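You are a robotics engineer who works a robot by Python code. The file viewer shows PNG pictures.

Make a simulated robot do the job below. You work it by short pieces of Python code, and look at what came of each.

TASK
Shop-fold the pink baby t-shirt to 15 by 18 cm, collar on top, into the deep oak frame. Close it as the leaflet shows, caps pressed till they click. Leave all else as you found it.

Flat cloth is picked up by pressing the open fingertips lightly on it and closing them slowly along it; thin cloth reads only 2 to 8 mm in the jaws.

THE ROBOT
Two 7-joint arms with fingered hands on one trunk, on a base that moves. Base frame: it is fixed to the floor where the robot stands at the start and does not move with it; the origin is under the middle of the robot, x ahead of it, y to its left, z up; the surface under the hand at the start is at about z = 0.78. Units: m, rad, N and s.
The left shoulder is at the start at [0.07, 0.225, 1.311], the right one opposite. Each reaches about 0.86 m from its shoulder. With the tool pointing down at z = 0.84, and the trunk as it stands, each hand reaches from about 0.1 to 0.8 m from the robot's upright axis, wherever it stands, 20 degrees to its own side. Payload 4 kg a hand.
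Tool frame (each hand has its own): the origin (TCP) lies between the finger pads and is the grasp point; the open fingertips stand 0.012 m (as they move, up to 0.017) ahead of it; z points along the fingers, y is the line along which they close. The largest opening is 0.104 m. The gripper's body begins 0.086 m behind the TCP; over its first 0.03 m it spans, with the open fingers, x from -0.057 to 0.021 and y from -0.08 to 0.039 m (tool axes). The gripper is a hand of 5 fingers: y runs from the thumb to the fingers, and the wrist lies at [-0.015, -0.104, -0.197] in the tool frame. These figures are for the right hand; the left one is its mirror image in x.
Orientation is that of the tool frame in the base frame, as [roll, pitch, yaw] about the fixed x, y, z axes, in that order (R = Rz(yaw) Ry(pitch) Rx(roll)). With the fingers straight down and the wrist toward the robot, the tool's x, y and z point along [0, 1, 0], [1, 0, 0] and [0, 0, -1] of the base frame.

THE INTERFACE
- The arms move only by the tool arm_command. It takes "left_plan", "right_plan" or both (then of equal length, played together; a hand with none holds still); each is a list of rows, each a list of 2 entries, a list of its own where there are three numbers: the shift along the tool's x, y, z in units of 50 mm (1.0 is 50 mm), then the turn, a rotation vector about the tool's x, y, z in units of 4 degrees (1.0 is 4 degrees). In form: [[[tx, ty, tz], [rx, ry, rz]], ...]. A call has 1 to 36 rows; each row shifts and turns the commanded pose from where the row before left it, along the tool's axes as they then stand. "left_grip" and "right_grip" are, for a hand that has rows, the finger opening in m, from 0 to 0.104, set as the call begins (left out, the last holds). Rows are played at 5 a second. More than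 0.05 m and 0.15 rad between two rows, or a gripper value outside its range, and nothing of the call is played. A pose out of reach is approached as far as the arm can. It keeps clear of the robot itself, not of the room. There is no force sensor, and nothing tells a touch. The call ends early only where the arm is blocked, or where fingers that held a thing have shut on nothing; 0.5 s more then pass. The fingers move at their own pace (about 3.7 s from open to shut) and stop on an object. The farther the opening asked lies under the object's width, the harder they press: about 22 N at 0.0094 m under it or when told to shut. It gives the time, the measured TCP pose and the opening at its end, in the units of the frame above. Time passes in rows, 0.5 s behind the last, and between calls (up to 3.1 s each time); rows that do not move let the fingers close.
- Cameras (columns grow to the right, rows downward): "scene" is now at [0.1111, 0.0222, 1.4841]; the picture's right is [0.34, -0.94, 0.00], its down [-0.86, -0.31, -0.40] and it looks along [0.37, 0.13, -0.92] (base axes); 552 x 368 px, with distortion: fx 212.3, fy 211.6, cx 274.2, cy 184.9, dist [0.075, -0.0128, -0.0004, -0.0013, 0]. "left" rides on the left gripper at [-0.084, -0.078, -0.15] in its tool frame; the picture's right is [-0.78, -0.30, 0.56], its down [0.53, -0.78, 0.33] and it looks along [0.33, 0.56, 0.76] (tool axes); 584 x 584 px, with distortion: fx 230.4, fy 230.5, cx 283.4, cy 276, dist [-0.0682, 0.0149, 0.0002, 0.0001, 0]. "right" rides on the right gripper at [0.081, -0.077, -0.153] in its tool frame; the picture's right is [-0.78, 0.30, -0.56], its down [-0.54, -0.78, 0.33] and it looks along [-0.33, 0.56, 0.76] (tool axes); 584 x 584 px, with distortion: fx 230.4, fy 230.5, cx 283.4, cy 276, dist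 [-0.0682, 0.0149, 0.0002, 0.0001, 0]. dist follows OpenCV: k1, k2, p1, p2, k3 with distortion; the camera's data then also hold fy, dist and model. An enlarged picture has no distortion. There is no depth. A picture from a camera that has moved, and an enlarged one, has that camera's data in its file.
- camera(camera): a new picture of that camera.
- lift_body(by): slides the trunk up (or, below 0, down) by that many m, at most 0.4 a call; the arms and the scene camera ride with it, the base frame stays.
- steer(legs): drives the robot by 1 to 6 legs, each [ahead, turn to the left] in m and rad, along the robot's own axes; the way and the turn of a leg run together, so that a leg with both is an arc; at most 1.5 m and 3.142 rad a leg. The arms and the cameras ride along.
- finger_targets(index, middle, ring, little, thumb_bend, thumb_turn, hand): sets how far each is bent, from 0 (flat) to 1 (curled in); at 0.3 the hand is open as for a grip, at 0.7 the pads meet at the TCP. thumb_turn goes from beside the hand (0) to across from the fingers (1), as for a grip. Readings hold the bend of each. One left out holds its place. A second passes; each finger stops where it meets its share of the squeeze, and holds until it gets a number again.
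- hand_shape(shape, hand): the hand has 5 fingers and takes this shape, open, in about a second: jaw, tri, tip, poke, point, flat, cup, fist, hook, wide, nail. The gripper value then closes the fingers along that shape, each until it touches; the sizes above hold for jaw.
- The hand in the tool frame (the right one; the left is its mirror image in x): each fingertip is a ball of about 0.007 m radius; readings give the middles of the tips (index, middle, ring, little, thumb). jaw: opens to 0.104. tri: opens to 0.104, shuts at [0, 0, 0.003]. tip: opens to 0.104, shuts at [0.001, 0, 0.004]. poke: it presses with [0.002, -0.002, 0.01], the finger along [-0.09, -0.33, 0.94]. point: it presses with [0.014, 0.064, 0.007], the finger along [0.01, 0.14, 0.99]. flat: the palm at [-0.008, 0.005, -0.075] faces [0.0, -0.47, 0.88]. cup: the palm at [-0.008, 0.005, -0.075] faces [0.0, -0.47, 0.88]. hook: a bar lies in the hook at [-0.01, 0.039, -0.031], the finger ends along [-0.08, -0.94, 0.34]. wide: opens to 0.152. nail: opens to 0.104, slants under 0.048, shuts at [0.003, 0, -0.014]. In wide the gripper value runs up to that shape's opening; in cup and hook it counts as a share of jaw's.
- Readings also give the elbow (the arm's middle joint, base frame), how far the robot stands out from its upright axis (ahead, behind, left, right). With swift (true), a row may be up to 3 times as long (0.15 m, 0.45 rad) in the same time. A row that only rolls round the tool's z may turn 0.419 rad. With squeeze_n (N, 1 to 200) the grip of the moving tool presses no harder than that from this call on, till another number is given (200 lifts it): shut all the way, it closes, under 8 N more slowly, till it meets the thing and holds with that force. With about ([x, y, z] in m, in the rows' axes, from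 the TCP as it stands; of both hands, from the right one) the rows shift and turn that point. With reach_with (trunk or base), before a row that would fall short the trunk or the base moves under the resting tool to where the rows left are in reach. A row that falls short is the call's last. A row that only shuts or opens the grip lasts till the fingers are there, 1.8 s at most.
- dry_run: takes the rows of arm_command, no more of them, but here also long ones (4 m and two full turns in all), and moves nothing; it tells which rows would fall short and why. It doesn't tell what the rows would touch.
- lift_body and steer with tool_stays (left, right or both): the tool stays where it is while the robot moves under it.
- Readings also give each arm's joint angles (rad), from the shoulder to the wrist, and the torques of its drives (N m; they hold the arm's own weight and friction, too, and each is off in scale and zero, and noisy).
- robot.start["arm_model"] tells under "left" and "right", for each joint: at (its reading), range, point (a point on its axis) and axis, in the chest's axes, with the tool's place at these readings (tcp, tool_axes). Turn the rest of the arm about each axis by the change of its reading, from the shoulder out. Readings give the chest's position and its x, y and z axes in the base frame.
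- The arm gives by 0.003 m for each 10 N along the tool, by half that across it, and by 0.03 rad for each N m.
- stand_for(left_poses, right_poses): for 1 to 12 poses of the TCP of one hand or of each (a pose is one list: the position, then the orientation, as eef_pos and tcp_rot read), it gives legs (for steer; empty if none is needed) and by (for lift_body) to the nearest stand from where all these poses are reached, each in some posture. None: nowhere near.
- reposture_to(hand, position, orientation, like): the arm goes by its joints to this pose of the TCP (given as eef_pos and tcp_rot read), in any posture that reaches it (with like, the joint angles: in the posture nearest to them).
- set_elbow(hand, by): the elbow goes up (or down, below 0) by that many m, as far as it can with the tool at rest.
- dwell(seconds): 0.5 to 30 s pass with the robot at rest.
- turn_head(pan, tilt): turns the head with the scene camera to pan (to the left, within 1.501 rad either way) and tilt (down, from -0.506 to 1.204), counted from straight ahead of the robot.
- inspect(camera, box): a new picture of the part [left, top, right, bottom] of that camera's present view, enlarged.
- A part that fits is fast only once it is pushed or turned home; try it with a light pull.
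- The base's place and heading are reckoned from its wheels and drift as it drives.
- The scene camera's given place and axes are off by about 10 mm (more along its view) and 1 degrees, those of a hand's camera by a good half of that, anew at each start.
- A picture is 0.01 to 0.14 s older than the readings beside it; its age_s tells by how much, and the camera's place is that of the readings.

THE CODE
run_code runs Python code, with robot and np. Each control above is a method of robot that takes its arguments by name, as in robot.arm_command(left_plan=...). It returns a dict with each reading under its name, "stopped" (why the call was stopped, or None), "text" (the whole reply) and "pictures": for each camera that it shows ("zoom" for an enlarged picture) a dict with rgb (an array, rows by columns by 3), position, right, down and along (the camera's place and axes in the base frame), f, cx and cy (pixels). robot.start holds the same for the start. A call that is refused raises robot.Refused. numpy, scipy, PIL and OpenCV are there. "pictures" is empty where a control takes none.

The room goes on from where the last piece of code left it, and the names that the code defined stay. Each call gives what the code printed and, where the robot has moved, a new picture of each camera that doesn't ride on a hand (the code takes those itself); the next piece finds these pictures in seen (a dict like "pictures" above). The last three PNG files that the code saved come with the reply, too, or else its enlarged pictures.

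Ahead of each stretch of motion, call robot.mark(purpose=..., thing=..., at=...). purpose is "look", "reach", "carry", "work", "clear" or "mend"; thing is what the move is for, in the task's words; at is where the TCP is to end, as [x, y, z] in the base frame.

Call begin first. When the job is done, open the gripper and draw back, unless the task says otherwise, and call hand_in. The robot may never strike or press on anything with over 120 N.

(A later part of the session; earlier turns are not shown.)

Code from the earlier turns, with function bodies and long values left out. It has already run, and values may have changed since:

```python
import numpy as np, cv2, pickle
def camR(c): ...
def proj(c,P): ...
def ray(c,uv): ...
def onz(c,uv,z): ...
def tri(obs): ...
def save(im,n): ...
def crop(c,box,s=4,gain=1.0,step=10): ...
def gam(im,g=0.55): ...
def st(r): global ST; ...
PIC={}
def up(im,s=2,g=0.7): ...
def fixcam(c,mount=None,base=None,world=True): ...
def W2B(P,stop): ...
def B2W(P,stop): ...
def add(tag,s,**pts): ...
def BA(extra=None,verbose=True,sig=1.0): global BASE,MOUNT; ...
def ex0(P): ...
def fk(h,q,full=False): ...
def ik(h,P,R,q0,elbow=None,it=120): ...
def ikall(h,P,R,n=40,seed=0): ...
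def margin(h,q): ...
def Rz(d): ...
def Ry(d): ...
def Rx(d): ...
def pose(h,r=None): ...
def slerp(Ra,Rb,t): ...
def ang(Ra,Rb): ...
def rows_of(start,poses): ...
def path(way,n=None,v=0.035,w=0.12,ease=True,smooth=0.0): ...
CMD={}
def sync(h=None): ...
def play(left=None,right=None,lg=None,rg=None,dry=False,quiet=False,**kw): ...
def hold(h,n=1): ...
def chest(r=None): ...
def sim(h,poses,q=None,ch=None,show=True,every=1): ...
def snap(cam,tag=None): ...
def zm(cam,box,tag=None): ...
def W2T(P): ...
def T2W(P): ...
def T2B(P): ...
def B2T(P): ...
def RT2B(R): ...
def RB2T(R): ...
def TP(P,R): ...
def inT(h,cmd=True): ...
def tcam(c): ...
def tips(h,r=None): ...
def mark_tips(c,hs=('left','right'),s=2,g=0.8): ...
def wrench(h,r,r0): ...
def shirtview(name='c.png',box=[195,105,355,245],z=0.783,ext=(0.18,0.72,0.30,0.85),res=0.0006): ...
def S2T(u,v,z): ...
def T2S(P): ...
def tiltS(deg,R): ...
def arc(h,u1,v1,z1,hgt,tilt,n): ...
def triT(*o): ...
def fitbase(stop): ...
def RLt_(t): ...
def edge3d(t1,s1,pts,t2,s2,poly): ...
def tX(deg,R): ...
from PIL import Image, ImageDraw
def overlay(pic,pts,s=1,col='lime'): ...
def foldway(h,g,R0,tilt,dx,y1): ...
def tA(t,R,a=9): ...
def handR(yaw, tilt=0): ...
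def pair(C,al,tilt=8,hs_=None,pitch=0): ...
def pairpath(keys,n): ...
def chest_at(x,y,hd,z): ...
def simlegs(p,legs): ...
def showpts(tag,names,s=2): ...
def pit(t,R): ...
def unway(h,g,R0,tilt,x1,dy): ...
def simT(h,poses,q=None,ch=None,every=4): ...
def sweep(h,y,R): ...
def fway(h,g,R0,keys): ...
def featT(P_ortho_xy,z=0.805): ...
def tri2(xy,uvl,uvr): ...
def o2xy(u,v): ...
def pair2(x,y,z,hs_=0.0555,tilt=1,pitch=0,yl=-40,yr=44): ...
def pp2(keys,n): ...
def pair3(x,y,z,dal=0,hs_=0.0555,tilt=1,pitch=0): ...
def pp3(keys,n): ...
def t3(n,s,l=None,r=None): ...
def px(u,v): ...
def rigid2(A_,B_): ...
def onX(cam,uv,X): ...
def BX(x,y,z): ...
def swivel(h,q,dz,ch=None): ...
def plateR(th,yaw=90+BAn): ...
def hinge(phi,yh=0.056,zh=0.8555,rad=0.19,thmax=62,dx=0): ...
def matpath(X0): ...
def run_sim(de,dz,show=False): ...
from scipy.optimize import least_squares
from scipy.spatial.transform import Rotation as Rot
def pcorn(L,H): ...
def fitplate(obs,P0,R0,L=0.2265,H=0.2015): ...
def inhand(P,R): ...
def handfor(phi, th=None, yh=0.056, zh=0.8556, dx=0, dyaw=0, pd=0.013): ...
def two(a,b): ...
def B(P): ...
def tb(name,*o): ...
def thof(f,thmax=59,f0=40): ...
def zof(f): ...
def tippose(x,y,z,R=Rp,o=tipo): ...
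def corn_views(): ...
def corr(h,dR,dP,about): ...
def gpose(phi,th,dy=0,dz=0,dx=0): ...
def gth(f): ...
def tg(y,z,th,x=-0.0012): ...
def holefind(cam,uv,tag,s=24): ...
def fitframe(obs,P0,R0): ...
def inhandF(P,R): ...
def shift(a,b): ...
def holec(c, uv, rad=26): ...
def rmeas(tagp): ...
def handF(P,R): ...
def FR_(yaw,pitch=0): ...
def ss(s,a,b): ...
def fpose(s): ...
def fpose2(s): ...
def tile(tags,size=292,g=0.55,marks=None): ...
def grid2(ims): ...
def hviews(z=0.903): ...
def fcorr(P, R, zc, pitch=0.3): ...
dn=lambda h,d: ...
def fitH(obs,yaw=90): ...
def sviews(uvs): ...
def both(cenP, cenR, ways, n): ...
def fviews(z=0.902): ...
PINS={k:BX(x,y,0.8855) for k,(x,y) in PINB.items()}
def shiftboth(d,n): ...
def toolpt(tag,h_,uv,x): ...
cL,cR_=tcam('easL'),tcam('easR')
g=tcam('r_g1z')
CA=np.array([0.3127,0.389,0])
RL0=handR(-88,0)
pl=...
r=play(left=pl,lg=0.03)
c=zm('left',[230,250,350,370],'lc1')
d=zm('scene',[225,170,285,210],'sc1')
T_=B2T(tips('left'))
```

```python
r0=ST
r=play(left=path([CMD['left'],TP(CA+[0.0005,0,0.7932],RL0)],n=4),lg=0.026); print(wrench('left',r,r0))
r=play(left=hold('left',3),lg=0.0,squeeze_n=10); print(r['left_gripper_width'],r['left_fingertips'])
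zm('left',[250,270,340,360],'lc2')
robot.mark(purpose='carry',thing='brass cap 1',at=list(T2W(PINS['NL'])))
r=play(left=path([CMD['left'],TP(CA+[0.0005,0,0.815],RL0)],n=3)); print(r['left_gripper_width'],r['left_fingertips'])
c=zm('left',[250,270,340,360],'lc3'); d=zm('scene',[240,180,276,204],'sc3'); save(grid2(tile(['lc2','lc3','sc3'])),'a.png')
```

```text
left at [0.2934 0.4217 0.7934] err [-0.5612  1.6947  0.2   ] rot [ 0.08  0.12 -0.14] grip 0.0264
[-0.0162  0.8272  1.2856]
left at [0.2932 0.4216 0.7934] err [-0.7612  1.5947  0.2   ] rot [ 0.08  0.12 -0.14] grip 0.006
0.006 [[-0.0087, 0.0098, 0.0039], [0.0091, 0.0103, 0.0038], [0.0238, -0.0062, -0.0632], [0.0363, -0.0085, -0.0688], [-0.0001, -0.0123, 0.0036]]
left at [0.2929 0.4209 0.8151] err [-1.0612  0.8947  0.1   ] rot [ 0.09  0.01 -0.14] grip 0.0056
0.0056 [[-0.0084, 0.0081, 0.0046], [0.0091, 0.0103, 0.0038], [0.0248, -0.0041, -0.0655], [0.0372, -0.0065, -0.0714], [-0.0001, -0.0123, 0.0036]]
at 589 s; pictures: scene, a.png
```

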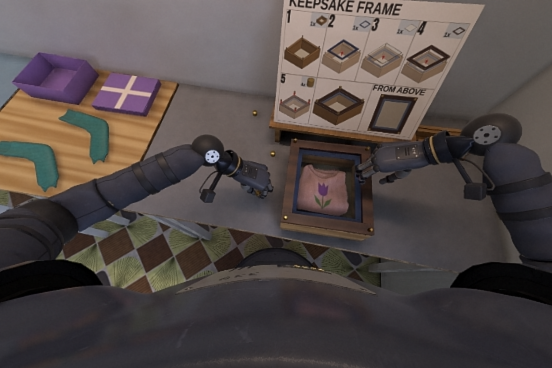

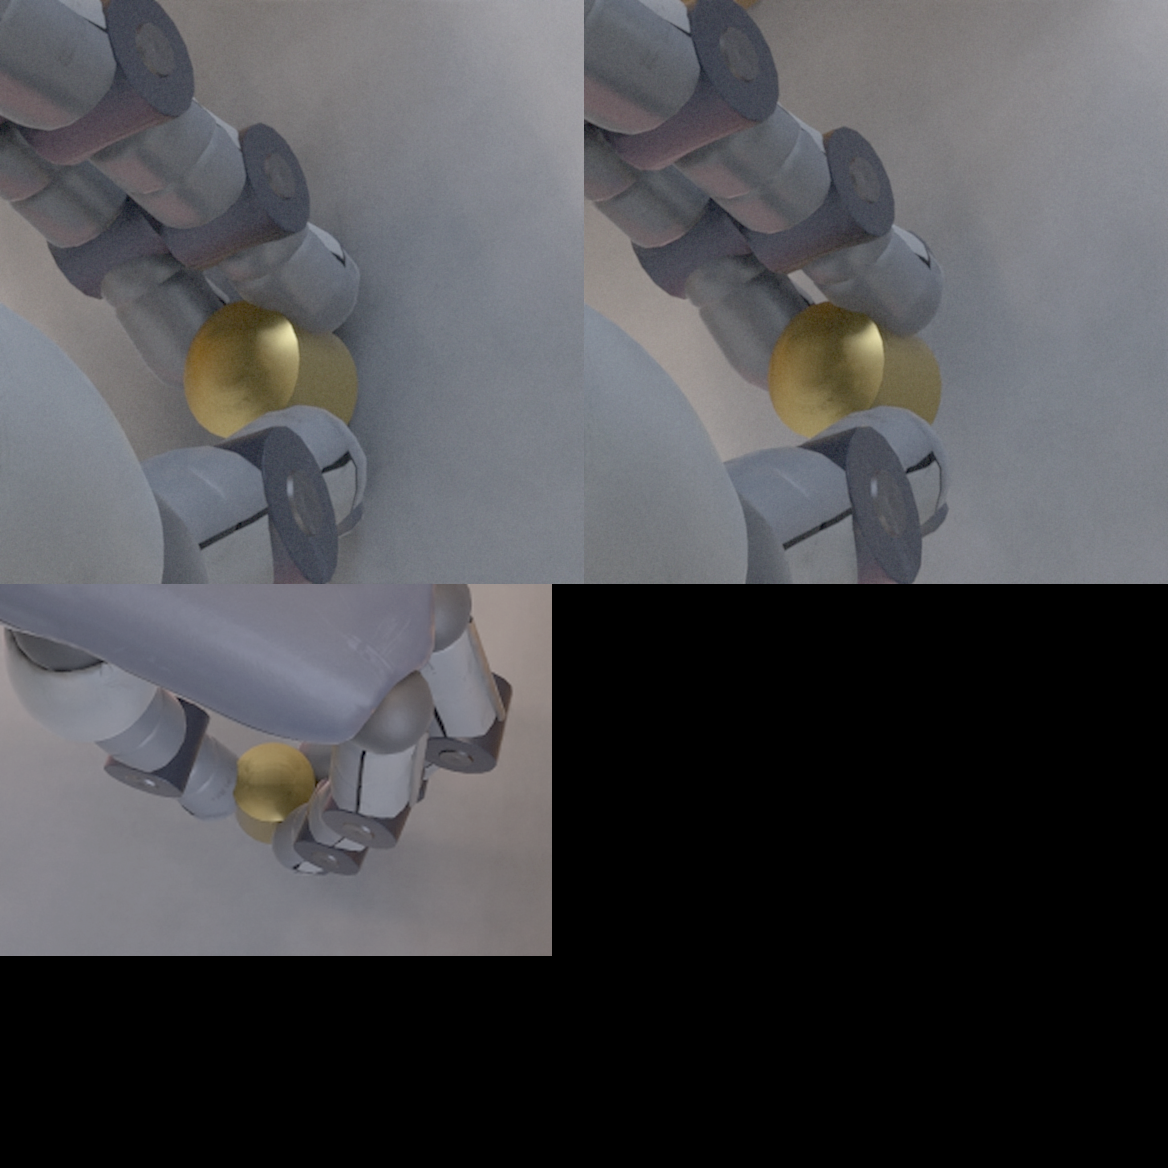

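```python
def capinhand(tag,h_,uv,z):
    s=PIC[tag]['st']; p,R=pose(h_,s); p,R=B2T(p),RB2T(R); Q=onz(tcam(tag),uv,z); return R.T@(Q-p)
co=capinhand('lc2','left',(242,370),0.794); print(co)
pin=np.array([0.2323,0.291,0.886])
def over(pin,R,co,gap): return TP(pin+[0,0,gap+0.014]-R@co,R)
tgt=over(pin,RL0,co,0.004); print(B2T(tgt[0]))
pl=path([CMD['left'],TP(np.array([0.305,0.383,0.885]),RL0),TP(np.array([0.27,0.34,0.918]),RL0),TP(B2T(tgt[0])+[0.003,0.004,0.01],RL0),tgt],n=14,smooth=0.25)
simT('left',pl); play(left=pl,dry=True)
print([B2T(p[0]).round(3).tolist() for p in pl])
```

```text
[ 0.0002  0.0007 -0.0006]
[0.2321 0.2916 0.9034]
l 0 e0.000 [ 0.51  0.65 -1.08  1.85  1.21 -1.06 -0.84] elb [0.105 0.713 1.045] wr [0.324 0.493 1.019]
l 4 e0.000 [ 0.55  0.66 -1.07  2.02  1.17 -1.15 -0.66] elb [0.113 0.717 1.053] wr [0.308 0.476 1.072]
l 8 e0.000 [ 0.56  0.6  -1.09  2.16  1.08 -1.23 -0.47] elb [0.122 0.703 1.045] wr [0.279 0.441 1.104]
l 12 e0.000 [ 0.52  0.5  -1.17  2.22  0.91 -1.27 -0.33] elb [0.125 0.673 1.024] wr [0.245 0.398 1.104]
l 13 e0.000 [ 0.51  0.5  -1.18  2.21  0.9  -1.26 -0.33] elb [0.123 0.672 1.023] wr [0.243 0.397 1.101]
every row is in reach
left fingertips at the last pose, as now bent (base frame): [[0.212, 0.308, 0.898], [0.23, 0.308, 0.899], [0.245, 0.324, 0.969], [0.256, 0.327, 0.974], [0.219, 0.33, 0.9]]
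[[0.312, 0.388, 0.822], [0.311, 0.387, 0.835], [0.309, 0.386, 0.852], [0.304, 0.38, 0.865], [0.297, 0.371, 0.875], [0.288, 0.361, 0.882], [0.28, 0.352, 0.886], [0.275, 0.345, 0.898], [0.267, 0.336, 0.907], [0.258, 0.324, 0.912], [0.248, 0.312, 0.914], [0.238, 0.299, 0.912], [0.233, 0.293, 0.907], [0.232, 0.292, 0.903]]
at 589 s; pictures: scene
```

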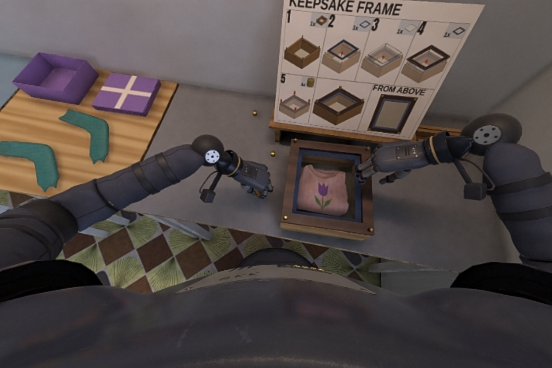

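```python
r=play(left=pl)
def capviews(h_,pinP):
    o='right' if h_=='left' else 'left'
    zm(h_,[250,270,350,370] if h_=='left' else [230,270,330,370],'kH')
    sc=tcam(snap('scene')); u,v=proj(sc,pinP+[0,0,0.005]); zm('scene',[int(u-18),int(v-12),int(u+18),int(v+12)],'kS')
    oc=tcam(snap(o)); u,v=proj(oc,pinP+[0,0,0.005]); tags=['kH','kS']
    if 22<u<560 and 22<v<560: zm(o,[int(u-22),int(v-22),int(u+22),int(v+22)],'kO'); tags=['kH','kO','kS']
    save(grid2(tile(tags)),'a.png')
capviews('left',pin)
```

```text
left at [0.2198 0.317  0.9026] err [-1.7546  0.9862 -0.7986] rot [ 0.08  0.12 -0.14] grip 0.0056
at 593 s; pictures: scene, a.png
```

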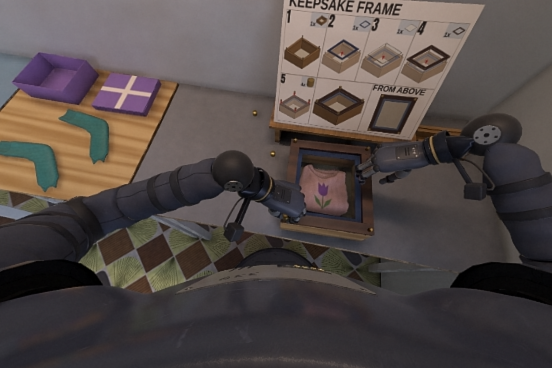

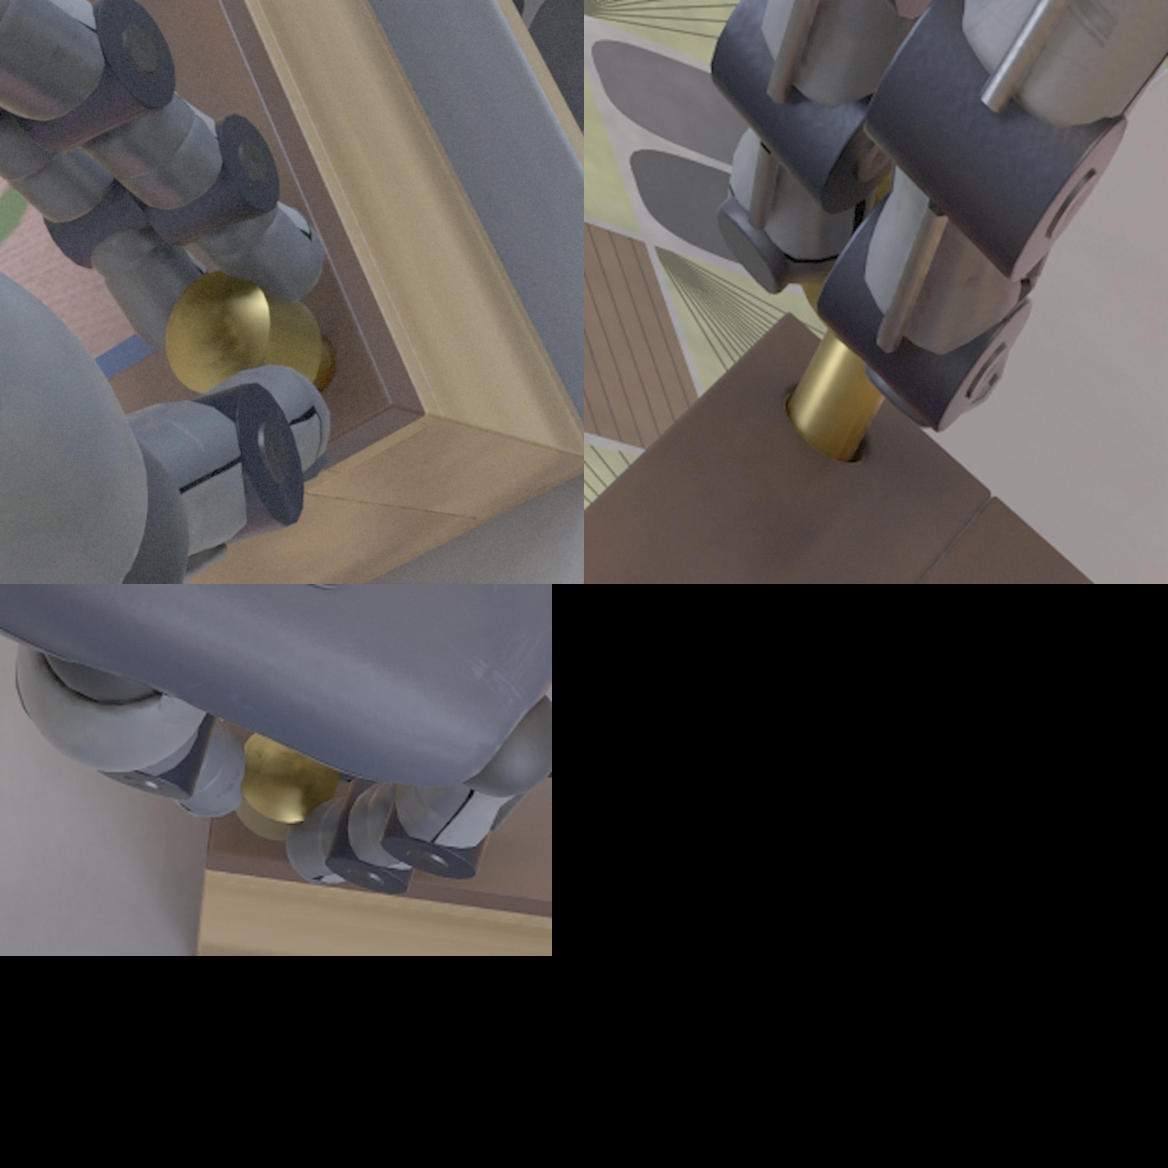

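```python
p,Rt=inT('left',False); print('tcp',p,'cap top by hand',p+Rt@co)
print('cap top tri',triT(('kH',1,(218,334)),('kS',1,(291,193))))
print('corner tri',triT(('kH',1,(391,404)),('kS',1,(208,268))))
for z in(0.8705,0.873): print('corner',onz(tcam('kH'),(391,404),z),onz(tcam('kS'),(208,268),z),onz(tcam('kO'),(206,313),z+0.003),'pin base',onz(tcam('kO'),(243,428),z+0.003))
zt=(p+Rt@co)[2]; print('cap',onz(tcam('kH'),(218,334),zt),onz(tcam('kS'),(291,193),zt))
```

```text
tcp [0.2304 0.2928 0.9026] cap top by hand [0.2306 0.2921 0.9032]
cap top tri (array([0.232 , 0.2904, 0.8992]), [0.0008, 0.0008])
corner tri (array([0.2228, 0.3021, 0.8722]), [0.0, 0.0])
corner [0.2236 0.3016 0.8705] [0.2232 0.3021 0.8705] [0.2218 0.3069 0.8735] pin base [0.2327 0.2951 0.8735]
corner [0.2226 0.3023 0.873 ] [0.2226 0.302  0.873 ] [0.2226 0.3028 0.876 ] pin base [0.2334 0.2912 0.876 ]
cap [0.2307 0.2924 0.9032] [0.2303 0.29   0.9032]
at 593 s; pictures: none, as the robot has not moved
```

```python
def mv1(h_,d,n,**kw):
    P_,R_=inT(h_); return play(**{h_:path([CMD[h_],TP(P_+np.array(d),R_)],n=n)},**kw)
robot.mark(purpose='work',thing='brass cap 1, press on its pin',at=list(T2W(pin+[0,0,0.0])))
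r0=r=mv1('left',[0.0028,-0.0008,-0.001],2); p,Rt=inT('left',False); print('cap',p+Rt@co)
r=mv1('left',[0,0,-0.008],4); p,Rt=inT('left',False); print('cap',p+Rt@co,wrench('left',r,r0),r['left_gripper_width'])
capviews('left',pin)
```

```text
left at [0.2228 0.3165 0.9022] err [-1.6132  1.0414 -0.1986] rot [ 0.08  0.12 -0.14] grip 0.007
cap [0.2336 0.2914 0.9028]
left at [0.224  0.3162 0.899 ] err [-0.4132  0.7414  4.6014] rot [-0.19 -0.14 -0.25] grip 0.0078
cap [0.2347 0.291  0.8996] [ 0.0574  1.2896 10.0579] 0.0078
at 595 s; pictures: scene, a.png
```

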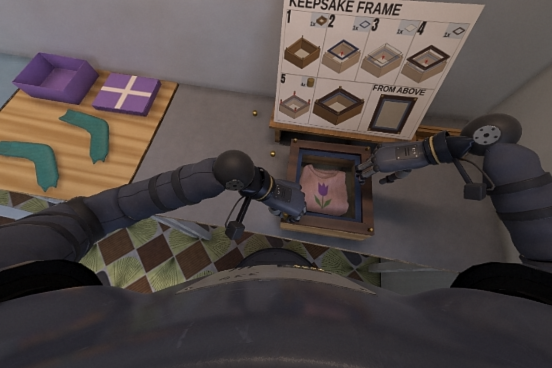

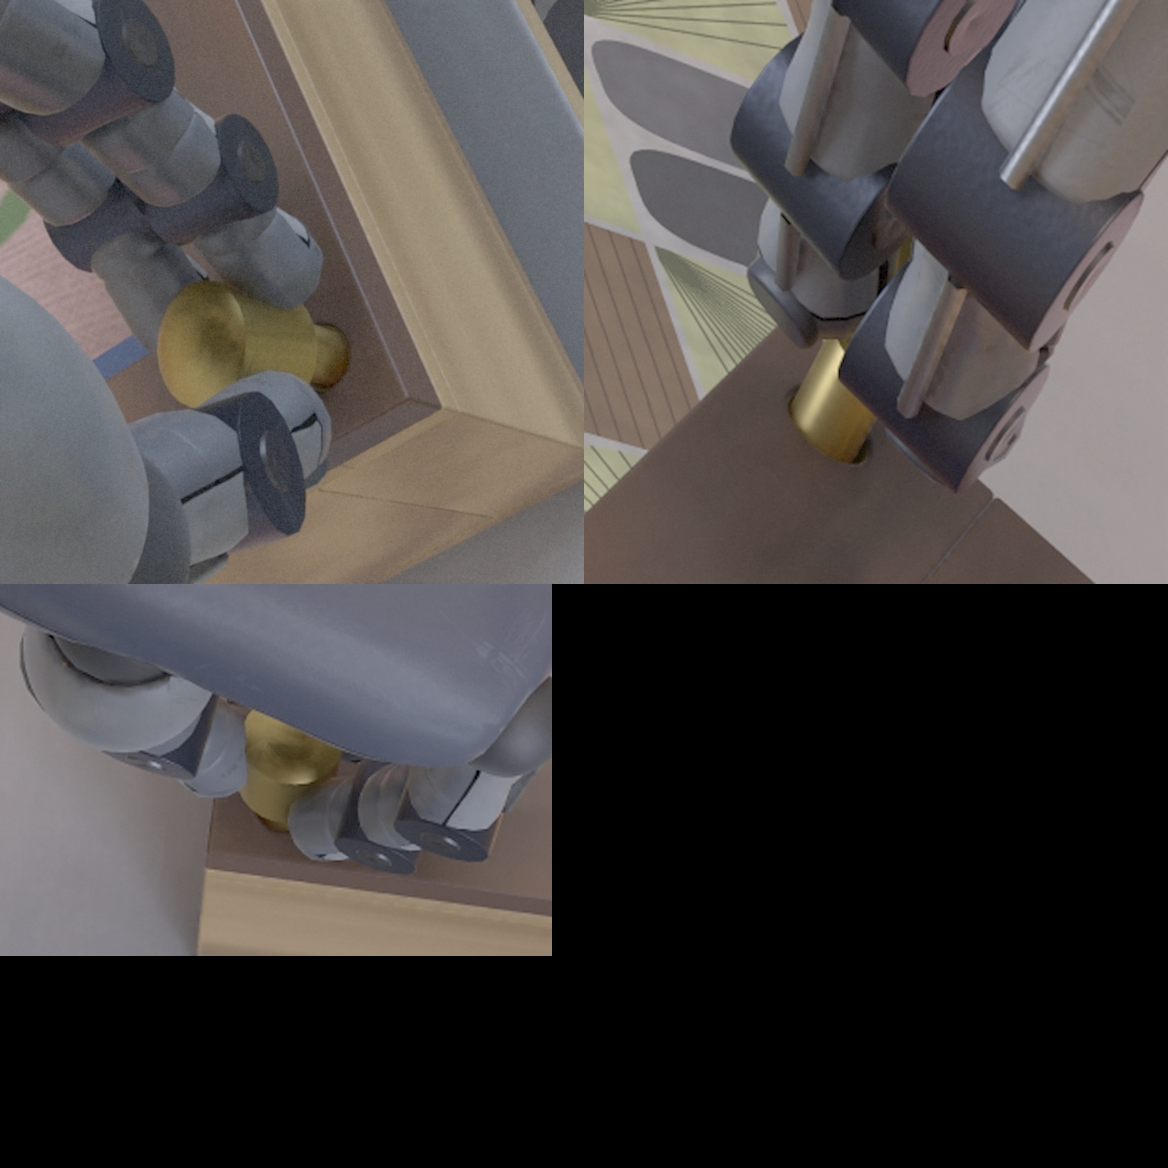

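```python
cn,e=triT(('LNL',1,(581,307)),('kH',1,(408,398))); print('corner',cn,e)
zf=cn[2]
print('hole',onz(tcam('LNL'),(305,262),zf),'pin top',[onz(tcam('LNL'),(308,186),zf+d).round(4) for d in(0.012,0.014,0.015)])
zm('left',[272,308,322,358],'kZ'); zm('scene',[277,207,295,219],'kS2'); save(grid2(tile(['kZ','kS2'])),'a.png')
```

```text
corner [0.2221 0.3028 0.874 ] [0.0, 0.0]
hole [0.2328 0.2917 0.874 ] pin top [array([0.2322, 0.291 , 0.886 ]), array([0.2327, 0.2917, 0.888 ]), array([0.2329, 0.292 , 0.889 ])]
at 595 s; pictures: a.png
```

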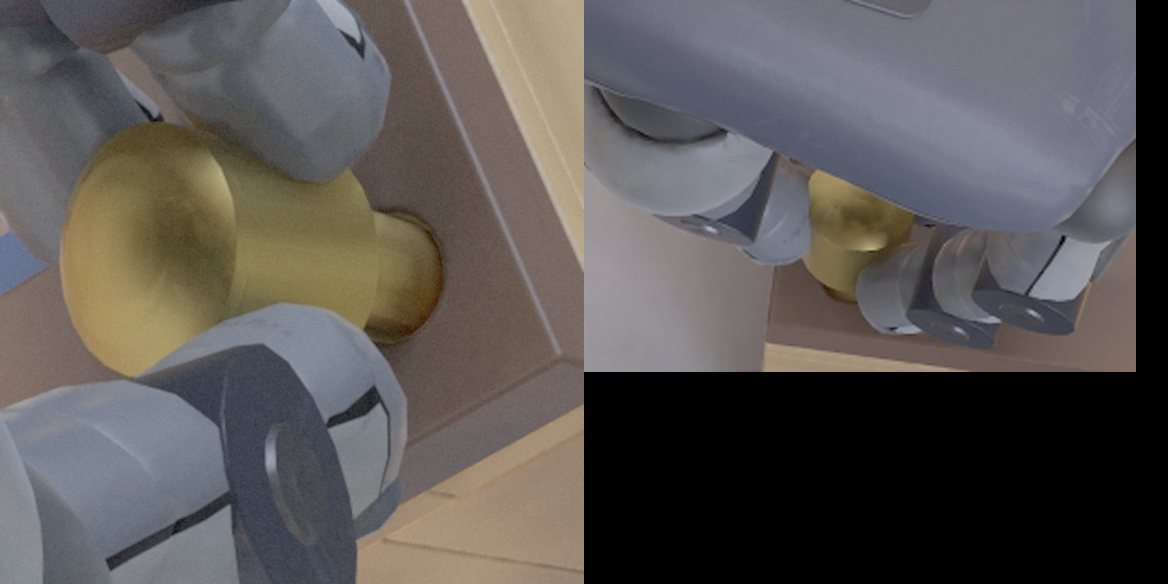

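```python
def circ(c,n,r,N=120):
    n=n/np.linalg.norm(n); a=np.cross(n,[0,1,0.]); a/=np.linalg.norm(a); b=np.cross(n,a); t=np.linspace(0,2*np.pi,N)
    return c+r*(np.cos(t)[:,None]*a+np.sin(t)[:,None]*b)
def fitcap(obs,c0,r=0.0084,h=0.014,fixup=False):
    cams={t:tcam(t) for t,_,_ in obs}
    def f(x):
        n=np.array([x[3],x[4],1.]); n/=np.linalg.norm(n); out=[]
        for t,k,pts in obs:
            C_=circ(x[:3]-(n*h if k=='b' else 0),n,r,360); U=np.array([proj(cams[t],q) for q in C_])
            for uv in pts: out.append(np.min(np.linalg.norm(U-uv,axis=1)))
        if fixup: out+=[x[3]*1e3,x[4]*1e3]
        return np.array(out)
    s=least_squares(f,np.r_[c0,0.0,0.0],x_scale=[1e-3]*3+[0.05]*2,diff_step=None); x=s.x; n=np.array([x[3],x[4],1.]); n/=np.linalg.norm(n)
    print('top',x[:3].round(4),'bottom',(x[:3]-n*h).round(4),'tilt',np.degrees(n[:2]).round(1),'rms',np.sqrt(np.mean(s.fun**2)).round(2)); return x[:3],n
obs=[('kZ','t',[(160,122),(205,143),(231,200),(237,260),(222,320),(130,376),(85,340),(62,270),(72,195),(105,143)]),('kZ','b',[(352,170),(372,210),(379,265),(372,310)])]
fitcap(obs,np.array([0.236,0.29,0.902]))
obs0=[('lc2','t',[(245,302),(285,320),(299,360),(285,405),(222,437),(192,410),(185,370),(205,320)]),('lc2','b',[(338,336),(353,360),(357,390),(349,422)])]
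fitcap(obs0,np.array([0.3126,0.39,0.794]))
```

```text
top [0.2356 0.2928 0.9033] bottom [0.2326 0.2928 0.8897] tilt [12.6  0.1] rms 1.01
top [0.3128 0.3899 0.7944] bottom [0.3126 0.3905 0.7804] tilt [ 0.8 -2.4] rms 0.86
at 595 s; pictures: none, as the robot has not moved
```

```python
robot.mark(purpose='mend',thing='brass cap 1, straighten over its pin',at=list(T2W(pin+[0,0,0.018])))
r=mv1('left',[-0.001,0,0.0095],3); p,Rt=inT('left',False); print(p,wrench('left',r,r0),r['left_gripper_width'])
zm('left',[272,308,322,358],'kZ'); zm('scene',[277,207,295,219],'kS2'); save(grid2(tile(['kZ','kS2'])),'a.png')
```

```text
left at [0.2226 0.3168 0.9035] err [-0.817   1.4277 -0.3986] rot [ 0.08  0.12 -0.14] grip 0.0076
[0.2332 0.2923 0.9035] [ 0.3362 -0.1453 -0.1877] 0.0076
at 596 s; pictures: scene, a.png
```

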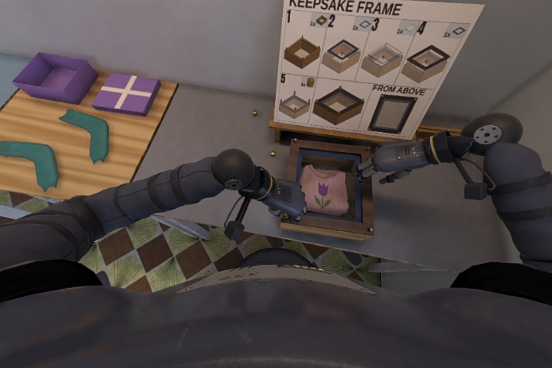

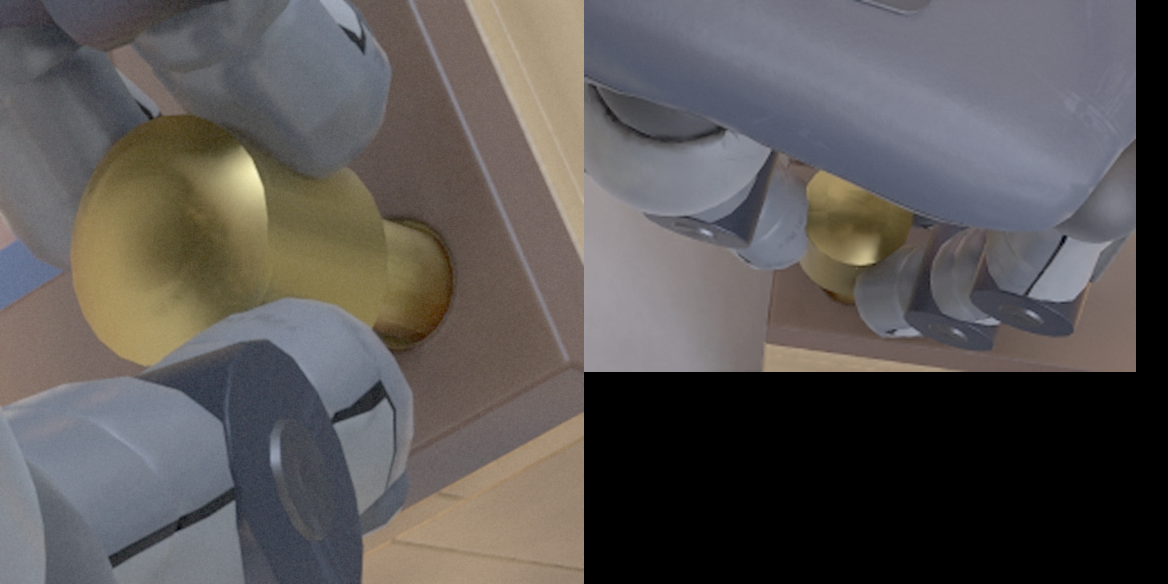

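```python
def reg(tag,uv,Pt):
    c=tcam(tag); d=ray(c,uv); d=d[1] if isinstance(d,tuple) else d; d=d/np.linalg.norm(d); v=np.array(Pt)-c['position']; e=v-d*(v@d)
    PIC[tag]=dict(PIC[tag]); PIC[tag]['position']=np.array(PIC[tag]['position'])+(T2W(e)-T2W(np.zeros(3))); print('reg',tag,(e*1000).round(1)); return e
cnNL=np.array([0.2221,0.3028,0.874])
reg('kS2',(185,322),cnNL); reg('kZ',(569,362),cnNL)
print('hole in kZ',onz(tcam('kZ'),(402,284),0.874))
obs=[('kZ','t',[(185,113),(235,135),(262,180),(270,240),(262,290),(145,367),(95,330),(72,260),(85,185),(125,133)]),('kZ','b',[(350,168),(378,210),(387,260),(383,305)])]
fitcap(obs,np.array([0.234,0.292,0.904]))
ct,cn_=fitcap(obs+[('kS2','t',[(230,178),(221,215),(235,250),(274,265),(310,252),(327,220)]),('kS2','b',[(216,255),(228,278),(246,290),(271,294)])],np.array([0.234,0.292,0.904]))
```

```text
reg kS2 [-0.8  0.8 -0.2]
reg kZ [0.2 0.1 0. ]
hole in kZ [0.2325 0.2918 0.874 ]
top [0.233  0.2935 0.9072] bottom [0.232  0.2936 0.8933] tilt [ 4.1 -0.5] rms 1.28
top [0.2342 0.2923 0.9047] bottom [0.2331 0.2924 0.8907] tilt [ 4.4 -0.4] rms 2.63
at 596 s; pictures: none, as the robot has not moved
```

```python
def capfix(h_,top,n,pinP,dz=0,bias=(0,0)):
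    bot=top-n*0.014; ax=np.cross(n,[0,0,1.]); dR=Rot.from_rotvec(ax/np.linalg.norm(ax)*np.arcsin(np.linalg.norm(ax))).as_matrix()
    Ph,Rh=inT(h_); t=np.array([pinP[0]+bias[0],pinP[1]+bias[1],bot[2]+dz]); print('shift',(t-bot).round(4))
    return TP(t+dR@(Ph-bot),dR@Rh)
pinNL=np.array([0.2327,0.2917,0.888])
robot.mark(purpose='work',thing='brass cap 1, press on its pin',at=list(T2W(pinNL)))
h=capfix('left',ct,cn_,pinNL,dz=-0.0005,bias=(-0.0004,0))
r0=ST
r=play(left=path([CMD['left'],h],n=3)+[dn(h,d) for d in(0.001,0.0025,0.004,0.0055)]); p,Rt=inT('left',False); print(p,wrench('left',r,r0),r['left_gripper_width'])
zm('left',[272,308,322,358],'kZ'); zm('scene',[277,207,295,219],'kS2'); save(grid2(tile(['kZ','kS2'])),'a.png')
```

```text
shift [-0.0008 -0.0007 -0.0005]
left at [0.2207 0.3162 0.8974] err [-0.9471  1.5912 -0.5283] rot [ 0.28  0.27 -0.13] grip 0.0076
[0.2312 0.2919 0.8974] [-0.3183  1.9977  1.9712] 0.0076
at 597 s; pictures: scene, a.png
```

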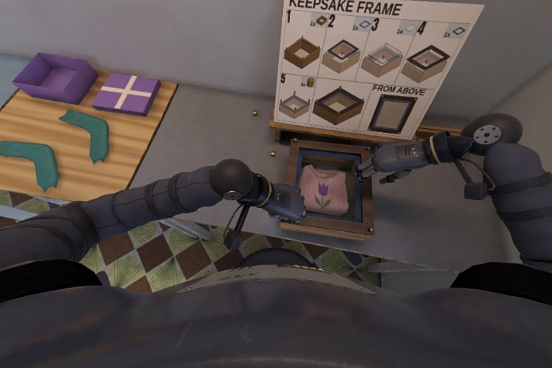

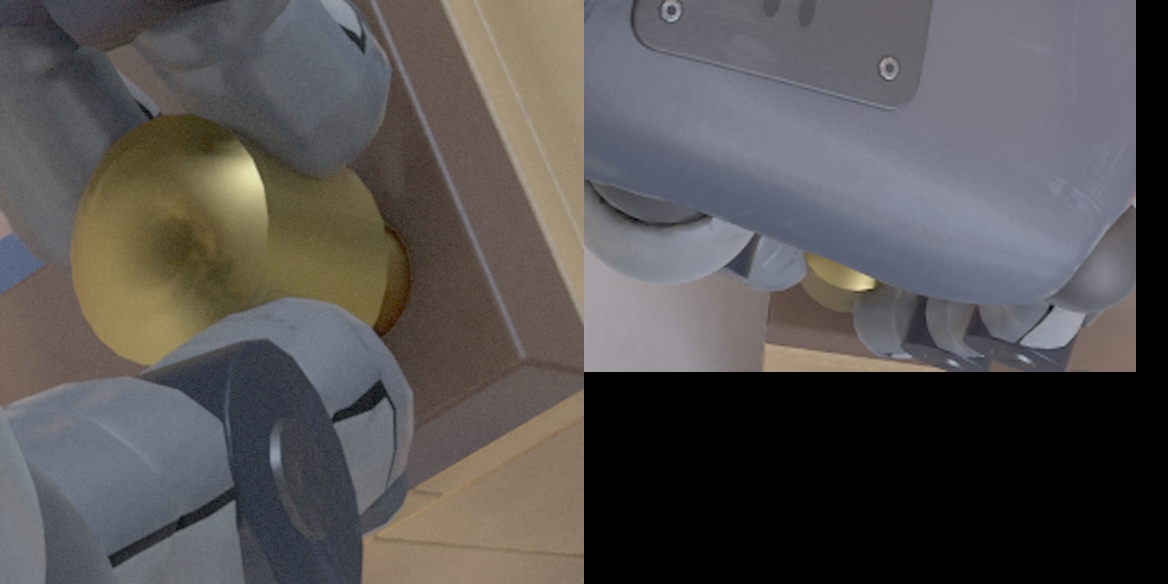

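```python
r0=ST
r=mv1('left',[0,0,-0.008],4); p,Rt=inT('left',False); print(p,wrench('left',r,r0),r['left_gripper_width'])
zm('left',[272,308,322,358],'kZ'); oc=tcam(snap('right')); u,v=proj(oc,pinNL); zm('right',[int(u-18),int(v-14),int(u+18),int(v+22)],'kO'); save(grid2(tile(['kZ','kO'])),'a.png')
```

```text
left at [0.2204 0.3163 0.8899] err [-1.2471  1.6912 -0.0283] rot [ 0.16  0.25 -0.14] grip 0.008
[0.231  0.292  0.8899] [ 0.399  -0.7373 -0.1423] 0.008
at 599 s; pictures: scene, a.png
```

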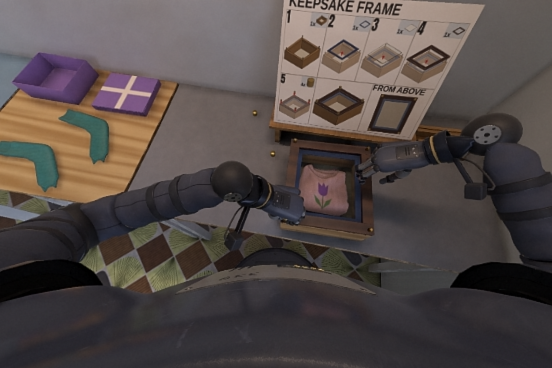

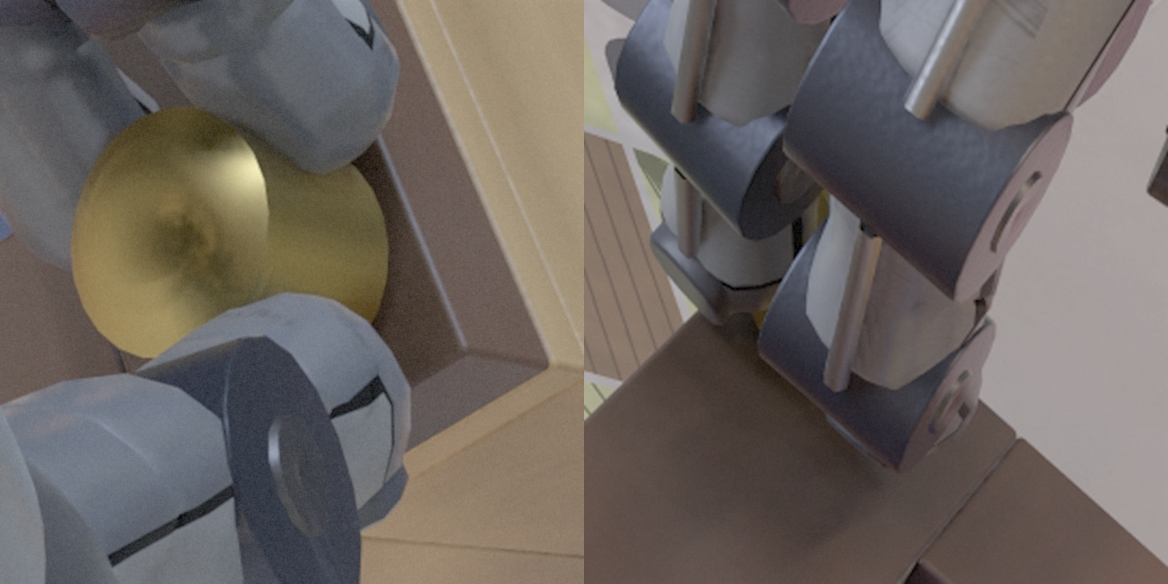

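```python
r0=ST
for d in(0.003,0.003):
    r=mv1('left',[0,0,-d],2,quiet=True); p,Rt=inT('left',False); print(inT('left')[0][2].round(4),p,wrench('left',r,r0),r['left_gripper_width'],np.array(r['left_fingertips'])[[0,1,4],2])
zm('left',[272,308,322,358],'kZ2'); zm('right',[int(u-18),int(v-14),int(u+18),int(v+22)],'kO'); save(grid2(tile(['kZ2','kO'])),'a.png')
```

```text
0.8869 [0.2311 0.2917 0.8888] [-0.557   2.0062  5.5534] 0.008 [0.0023 0.0037 0.0033]
0.8839 [0.2311 0.2912 0.8882] [-0.4248  2.0715  9.0366] 0.0082 [0.0023 0.0028 0.0033]
at 600 s; pictures: scene, a.png
```

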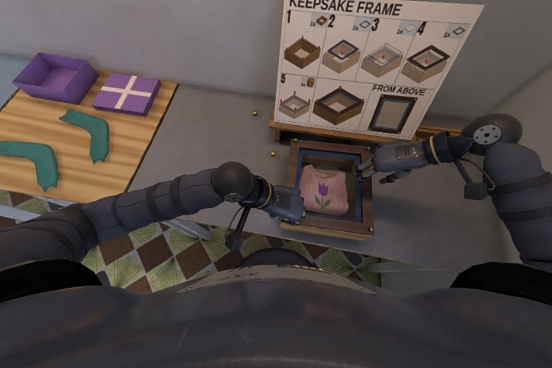

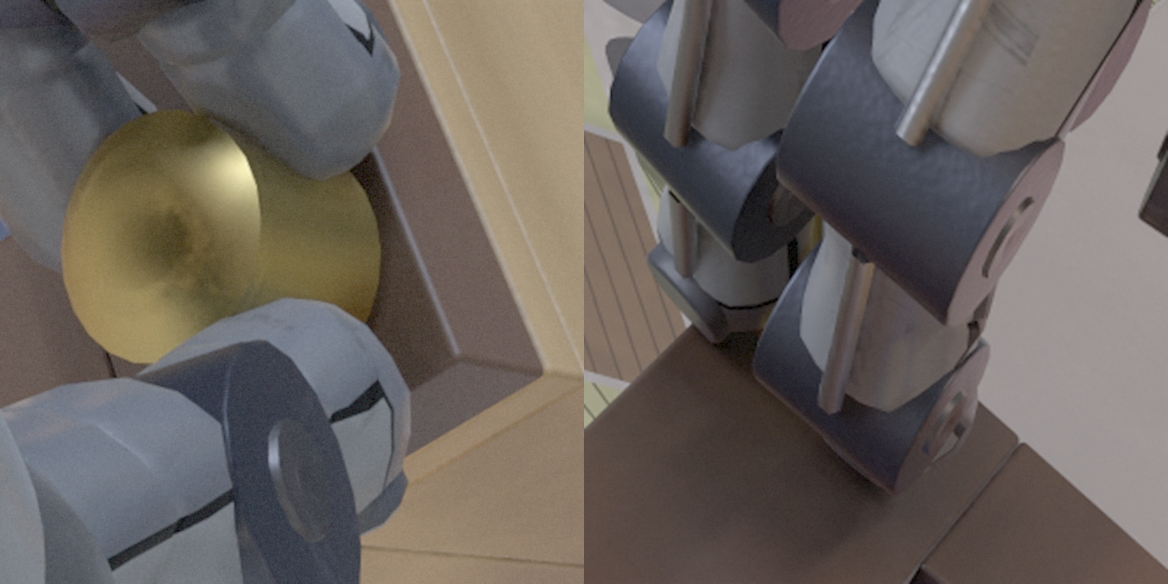

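```python
r=play(left=hold('left',2),lg=0.0,squeeze_n=200,quiet=True); p,Rt=inT('left',False); print(p,wrench('left',r,r0),r['left_gripper_width'])
ims=[]
for i,d in enumerate((0.003,0.003,0.003)):
    r=mv1('left',[0,0,-d],2,quiet=True); p,Rt=inT('left',False); print(inT('left')[0][2].round(4),p,wrench('left',r,r0),r['left_gripper_width'],np.array(r['left_fingertips'])[[0,1,4],2])
    zm('left',[272,308,322,358],'kZ%d'%(i+3))
zm('right',[int(u-18),int(v-14),int(u+18),int(v+22)],'kO'); save(grid2(tile(['kZ3','kZ4','kZ5','kO'])),'a.png')
```

```text
[0.2299 0.2909 0.8884] [-3.1082  3.0434 12.2283] 0.006
0.8809 [0.2299 0.2908 0.8882] [-1.4182  1.1956 14.8273] 0.0056 [0.0026 0.0032 0.0026]
0.8779 [0.2297 0.2903 0.8879] [-2.2522  3.3513 21.6243] 0.0056 [0.0032 0.0032 0.0035]
0.8749 [0.2298 0.2897 0.8874] [-2.9614  5.295  29.1408] 0.006 [0.0032 0.0033 0.0035]
at 603 s; pictures: scene, a.png
```

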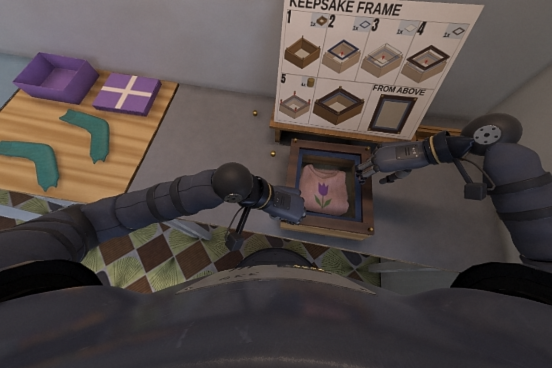

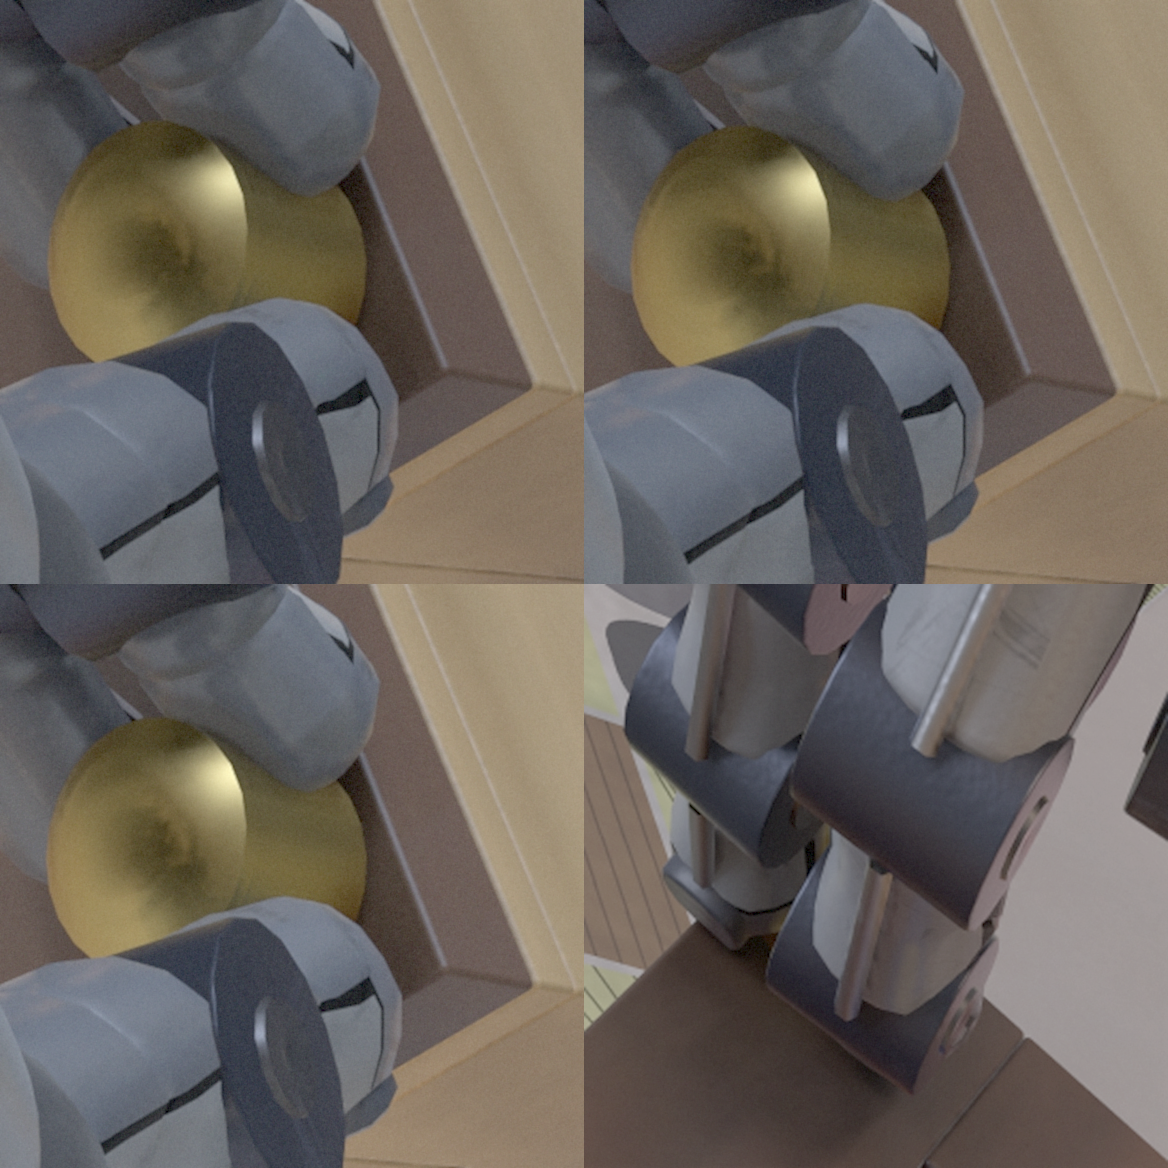

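```python
P_,R_=inT('left'); r=play(left=path([CMD['left'],TP(np.array([P_[0],P_[1],0.8918]),R_)],n=5),quiet=True); p,Rt=inT('left',False); print(inT('left')[0][2].round(4),p,wrench('left',r,r0),r['left_gripper_width'],np.array(r['left_fingertips'])[[0,1,4],2])
zm('left',[272,308,322,358],'kZ6'); zm('right',[int(u-18),int(v-14),int(u+18),int(v+22)],'kO'); save(grid2(tile(['kZ6','kO'])),'a.png')
```

```text
0.8918 [0.2309 0.2917 0.8915] [-0.1635 -0.5536 -0.5033] 0.005 [0.0037 0.0022 0.0033]
at 604 s; pictures: scene, a.png
```

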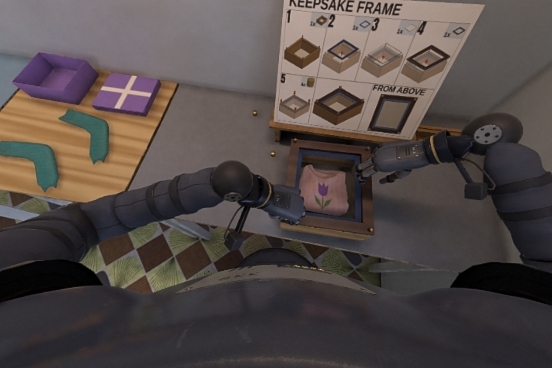

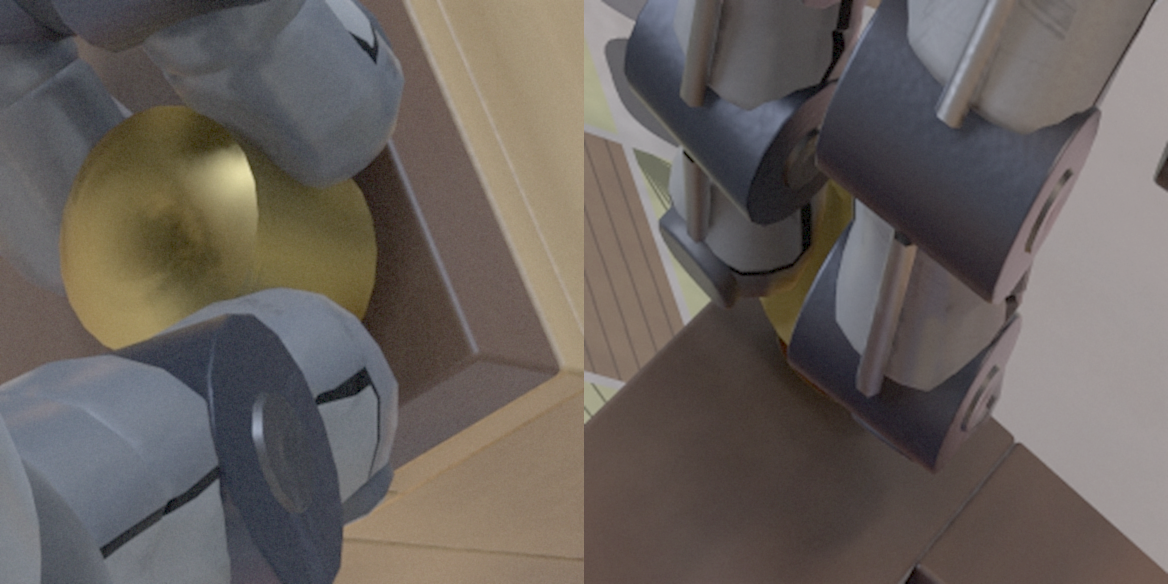

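```python
hp=np.array([0.2334,0.2912,0.876])
c=zm('right',[int(u-8),int(v-1),int(u+12),int(v+19)],'kO2'); cc=tcam('kO2')
im=Image.fromarray(gam(c['rgb'],0.5)); d=ImageDraw.Draw(im)
for hh,rr,col in ((0,0.005,'lime'),(0.002,0.0084,'red'),(0.004,0.0084,'orange'),(0.006,0.0084,'cyan'),(0.008,0.0084,'magenta')):
    pts=[tuple(proj(cc,q)) for q in circ(hp+[0,0,hh],np.array([0,0,1.]),rr,60)]; d.line(pts,fill=col,width=1)
save(two(gam(c['rgb'],0.5),np.array(im)),'a.png')
obs=[('kZ6','t',[(180,105),(225,128),(250,170),(259,230),(253,280),(115,350),(80,320),(61,250),(75,175),(115,125)]),('kZ6','b',[(355,182),(372,215),(377,265),(368,310)])]
print(onz(tcam('kZ6'),(477,354),0.874)); fitcap(obs,np.array([0.233,0.292,0.895]))
```

```text
[0.2224 0.3026 0.874 ]
top [0.2304 0.2924 0.8962] bottom [0.2305 0.2926 0.8822] tilt [-0.6 -0.8] rms 1.71
at 604 s; pictures: a.png
```

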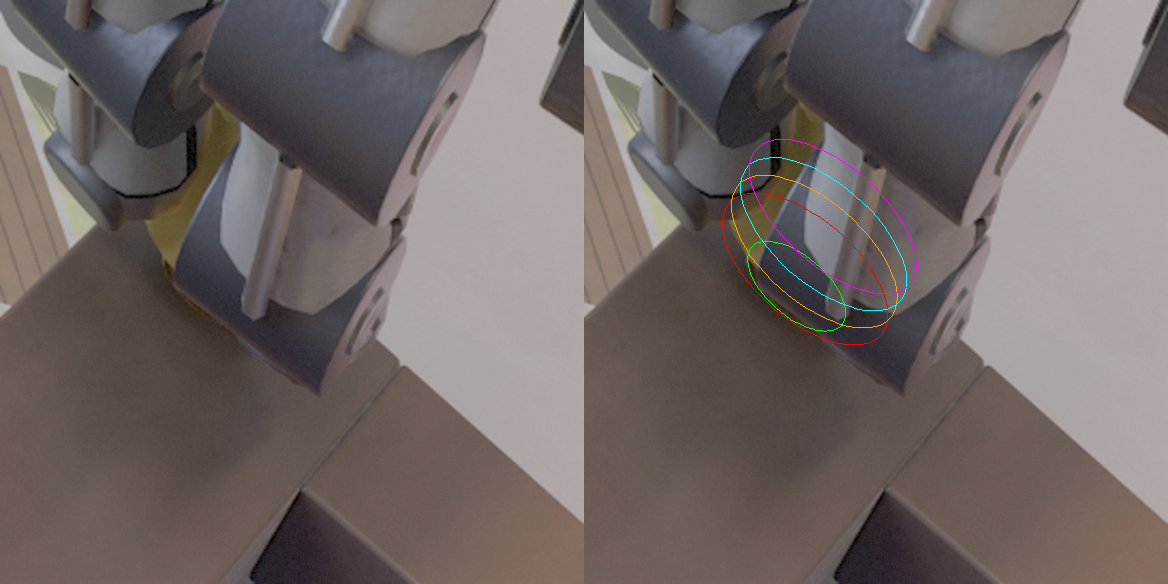

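```python
robot.mark(purpose='mend',thing='brass cap 1, lift clear and press home again',at=list(T2W(pinNL)))
P_,R_=inT('left')
zs=[0.895,0.899,0.902,0.903,0.902,0.900,0.898,0.896,0.893,0.890,0.8895]
r=play(left=[TP(np.array([P_[0],P_[1],z]),R_) for z in zs]); p,Rt=inT('left',False); print(p,wrench('left',r,r0),r['left_gripper_width'])
zm('left',[272,308,322,358],'kZ7'); save(grid2(tile(['kZ7','kZ6'])),'a.png')
```

```text
STOPPED stopped in row 9 (left hand): the held thing left the tool; the commanded pose is now the measured one
time_s: 605.9
left_eef_pos: [0.2204, 0.3156, 0.8951]
left_tcp_rot: [3.136, -0.073, 0.119]
left_gripper_width: 0.0
left_shape: tri
left_bend: [0.71, 0.72, 0.96, 0.97, 0.74, 1.0]
left_fingertips: [[-0.0092, 0.0012, 0.0031], [0.009, 0.001, 0.0017], [0.0253, -0.0064, -0.0575], [0.0361, -0.0081, -0.0629], [-0.0007, 0.0066, -0.0019]]
left_joint angles: [0.48, 0.518, -1.208, 2.238, 0.801, -1.218, -0.347]
left_joint torques: [7.38, 0.67, 3.44, 4.87, 0.2, 0.76, -0.1]
left_elbow: [0.07, 0.689, 1.02]
right_eef_pos: [0.3745, 0.1186, 0.9165]
right_tcp_rot: [3.089, 0.005, -3.016]
right_gripper_width: 0.0382
left at [0.2204 0.3156 0.8951] err [0. 0. 0.] rot [0. 0. 0.] grip 0.0
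[0.2309 0.2913 0.8951] [-0.3567 -0.2157  0.0411] 0.0
at 606 s; pictures: scene, a.png
```

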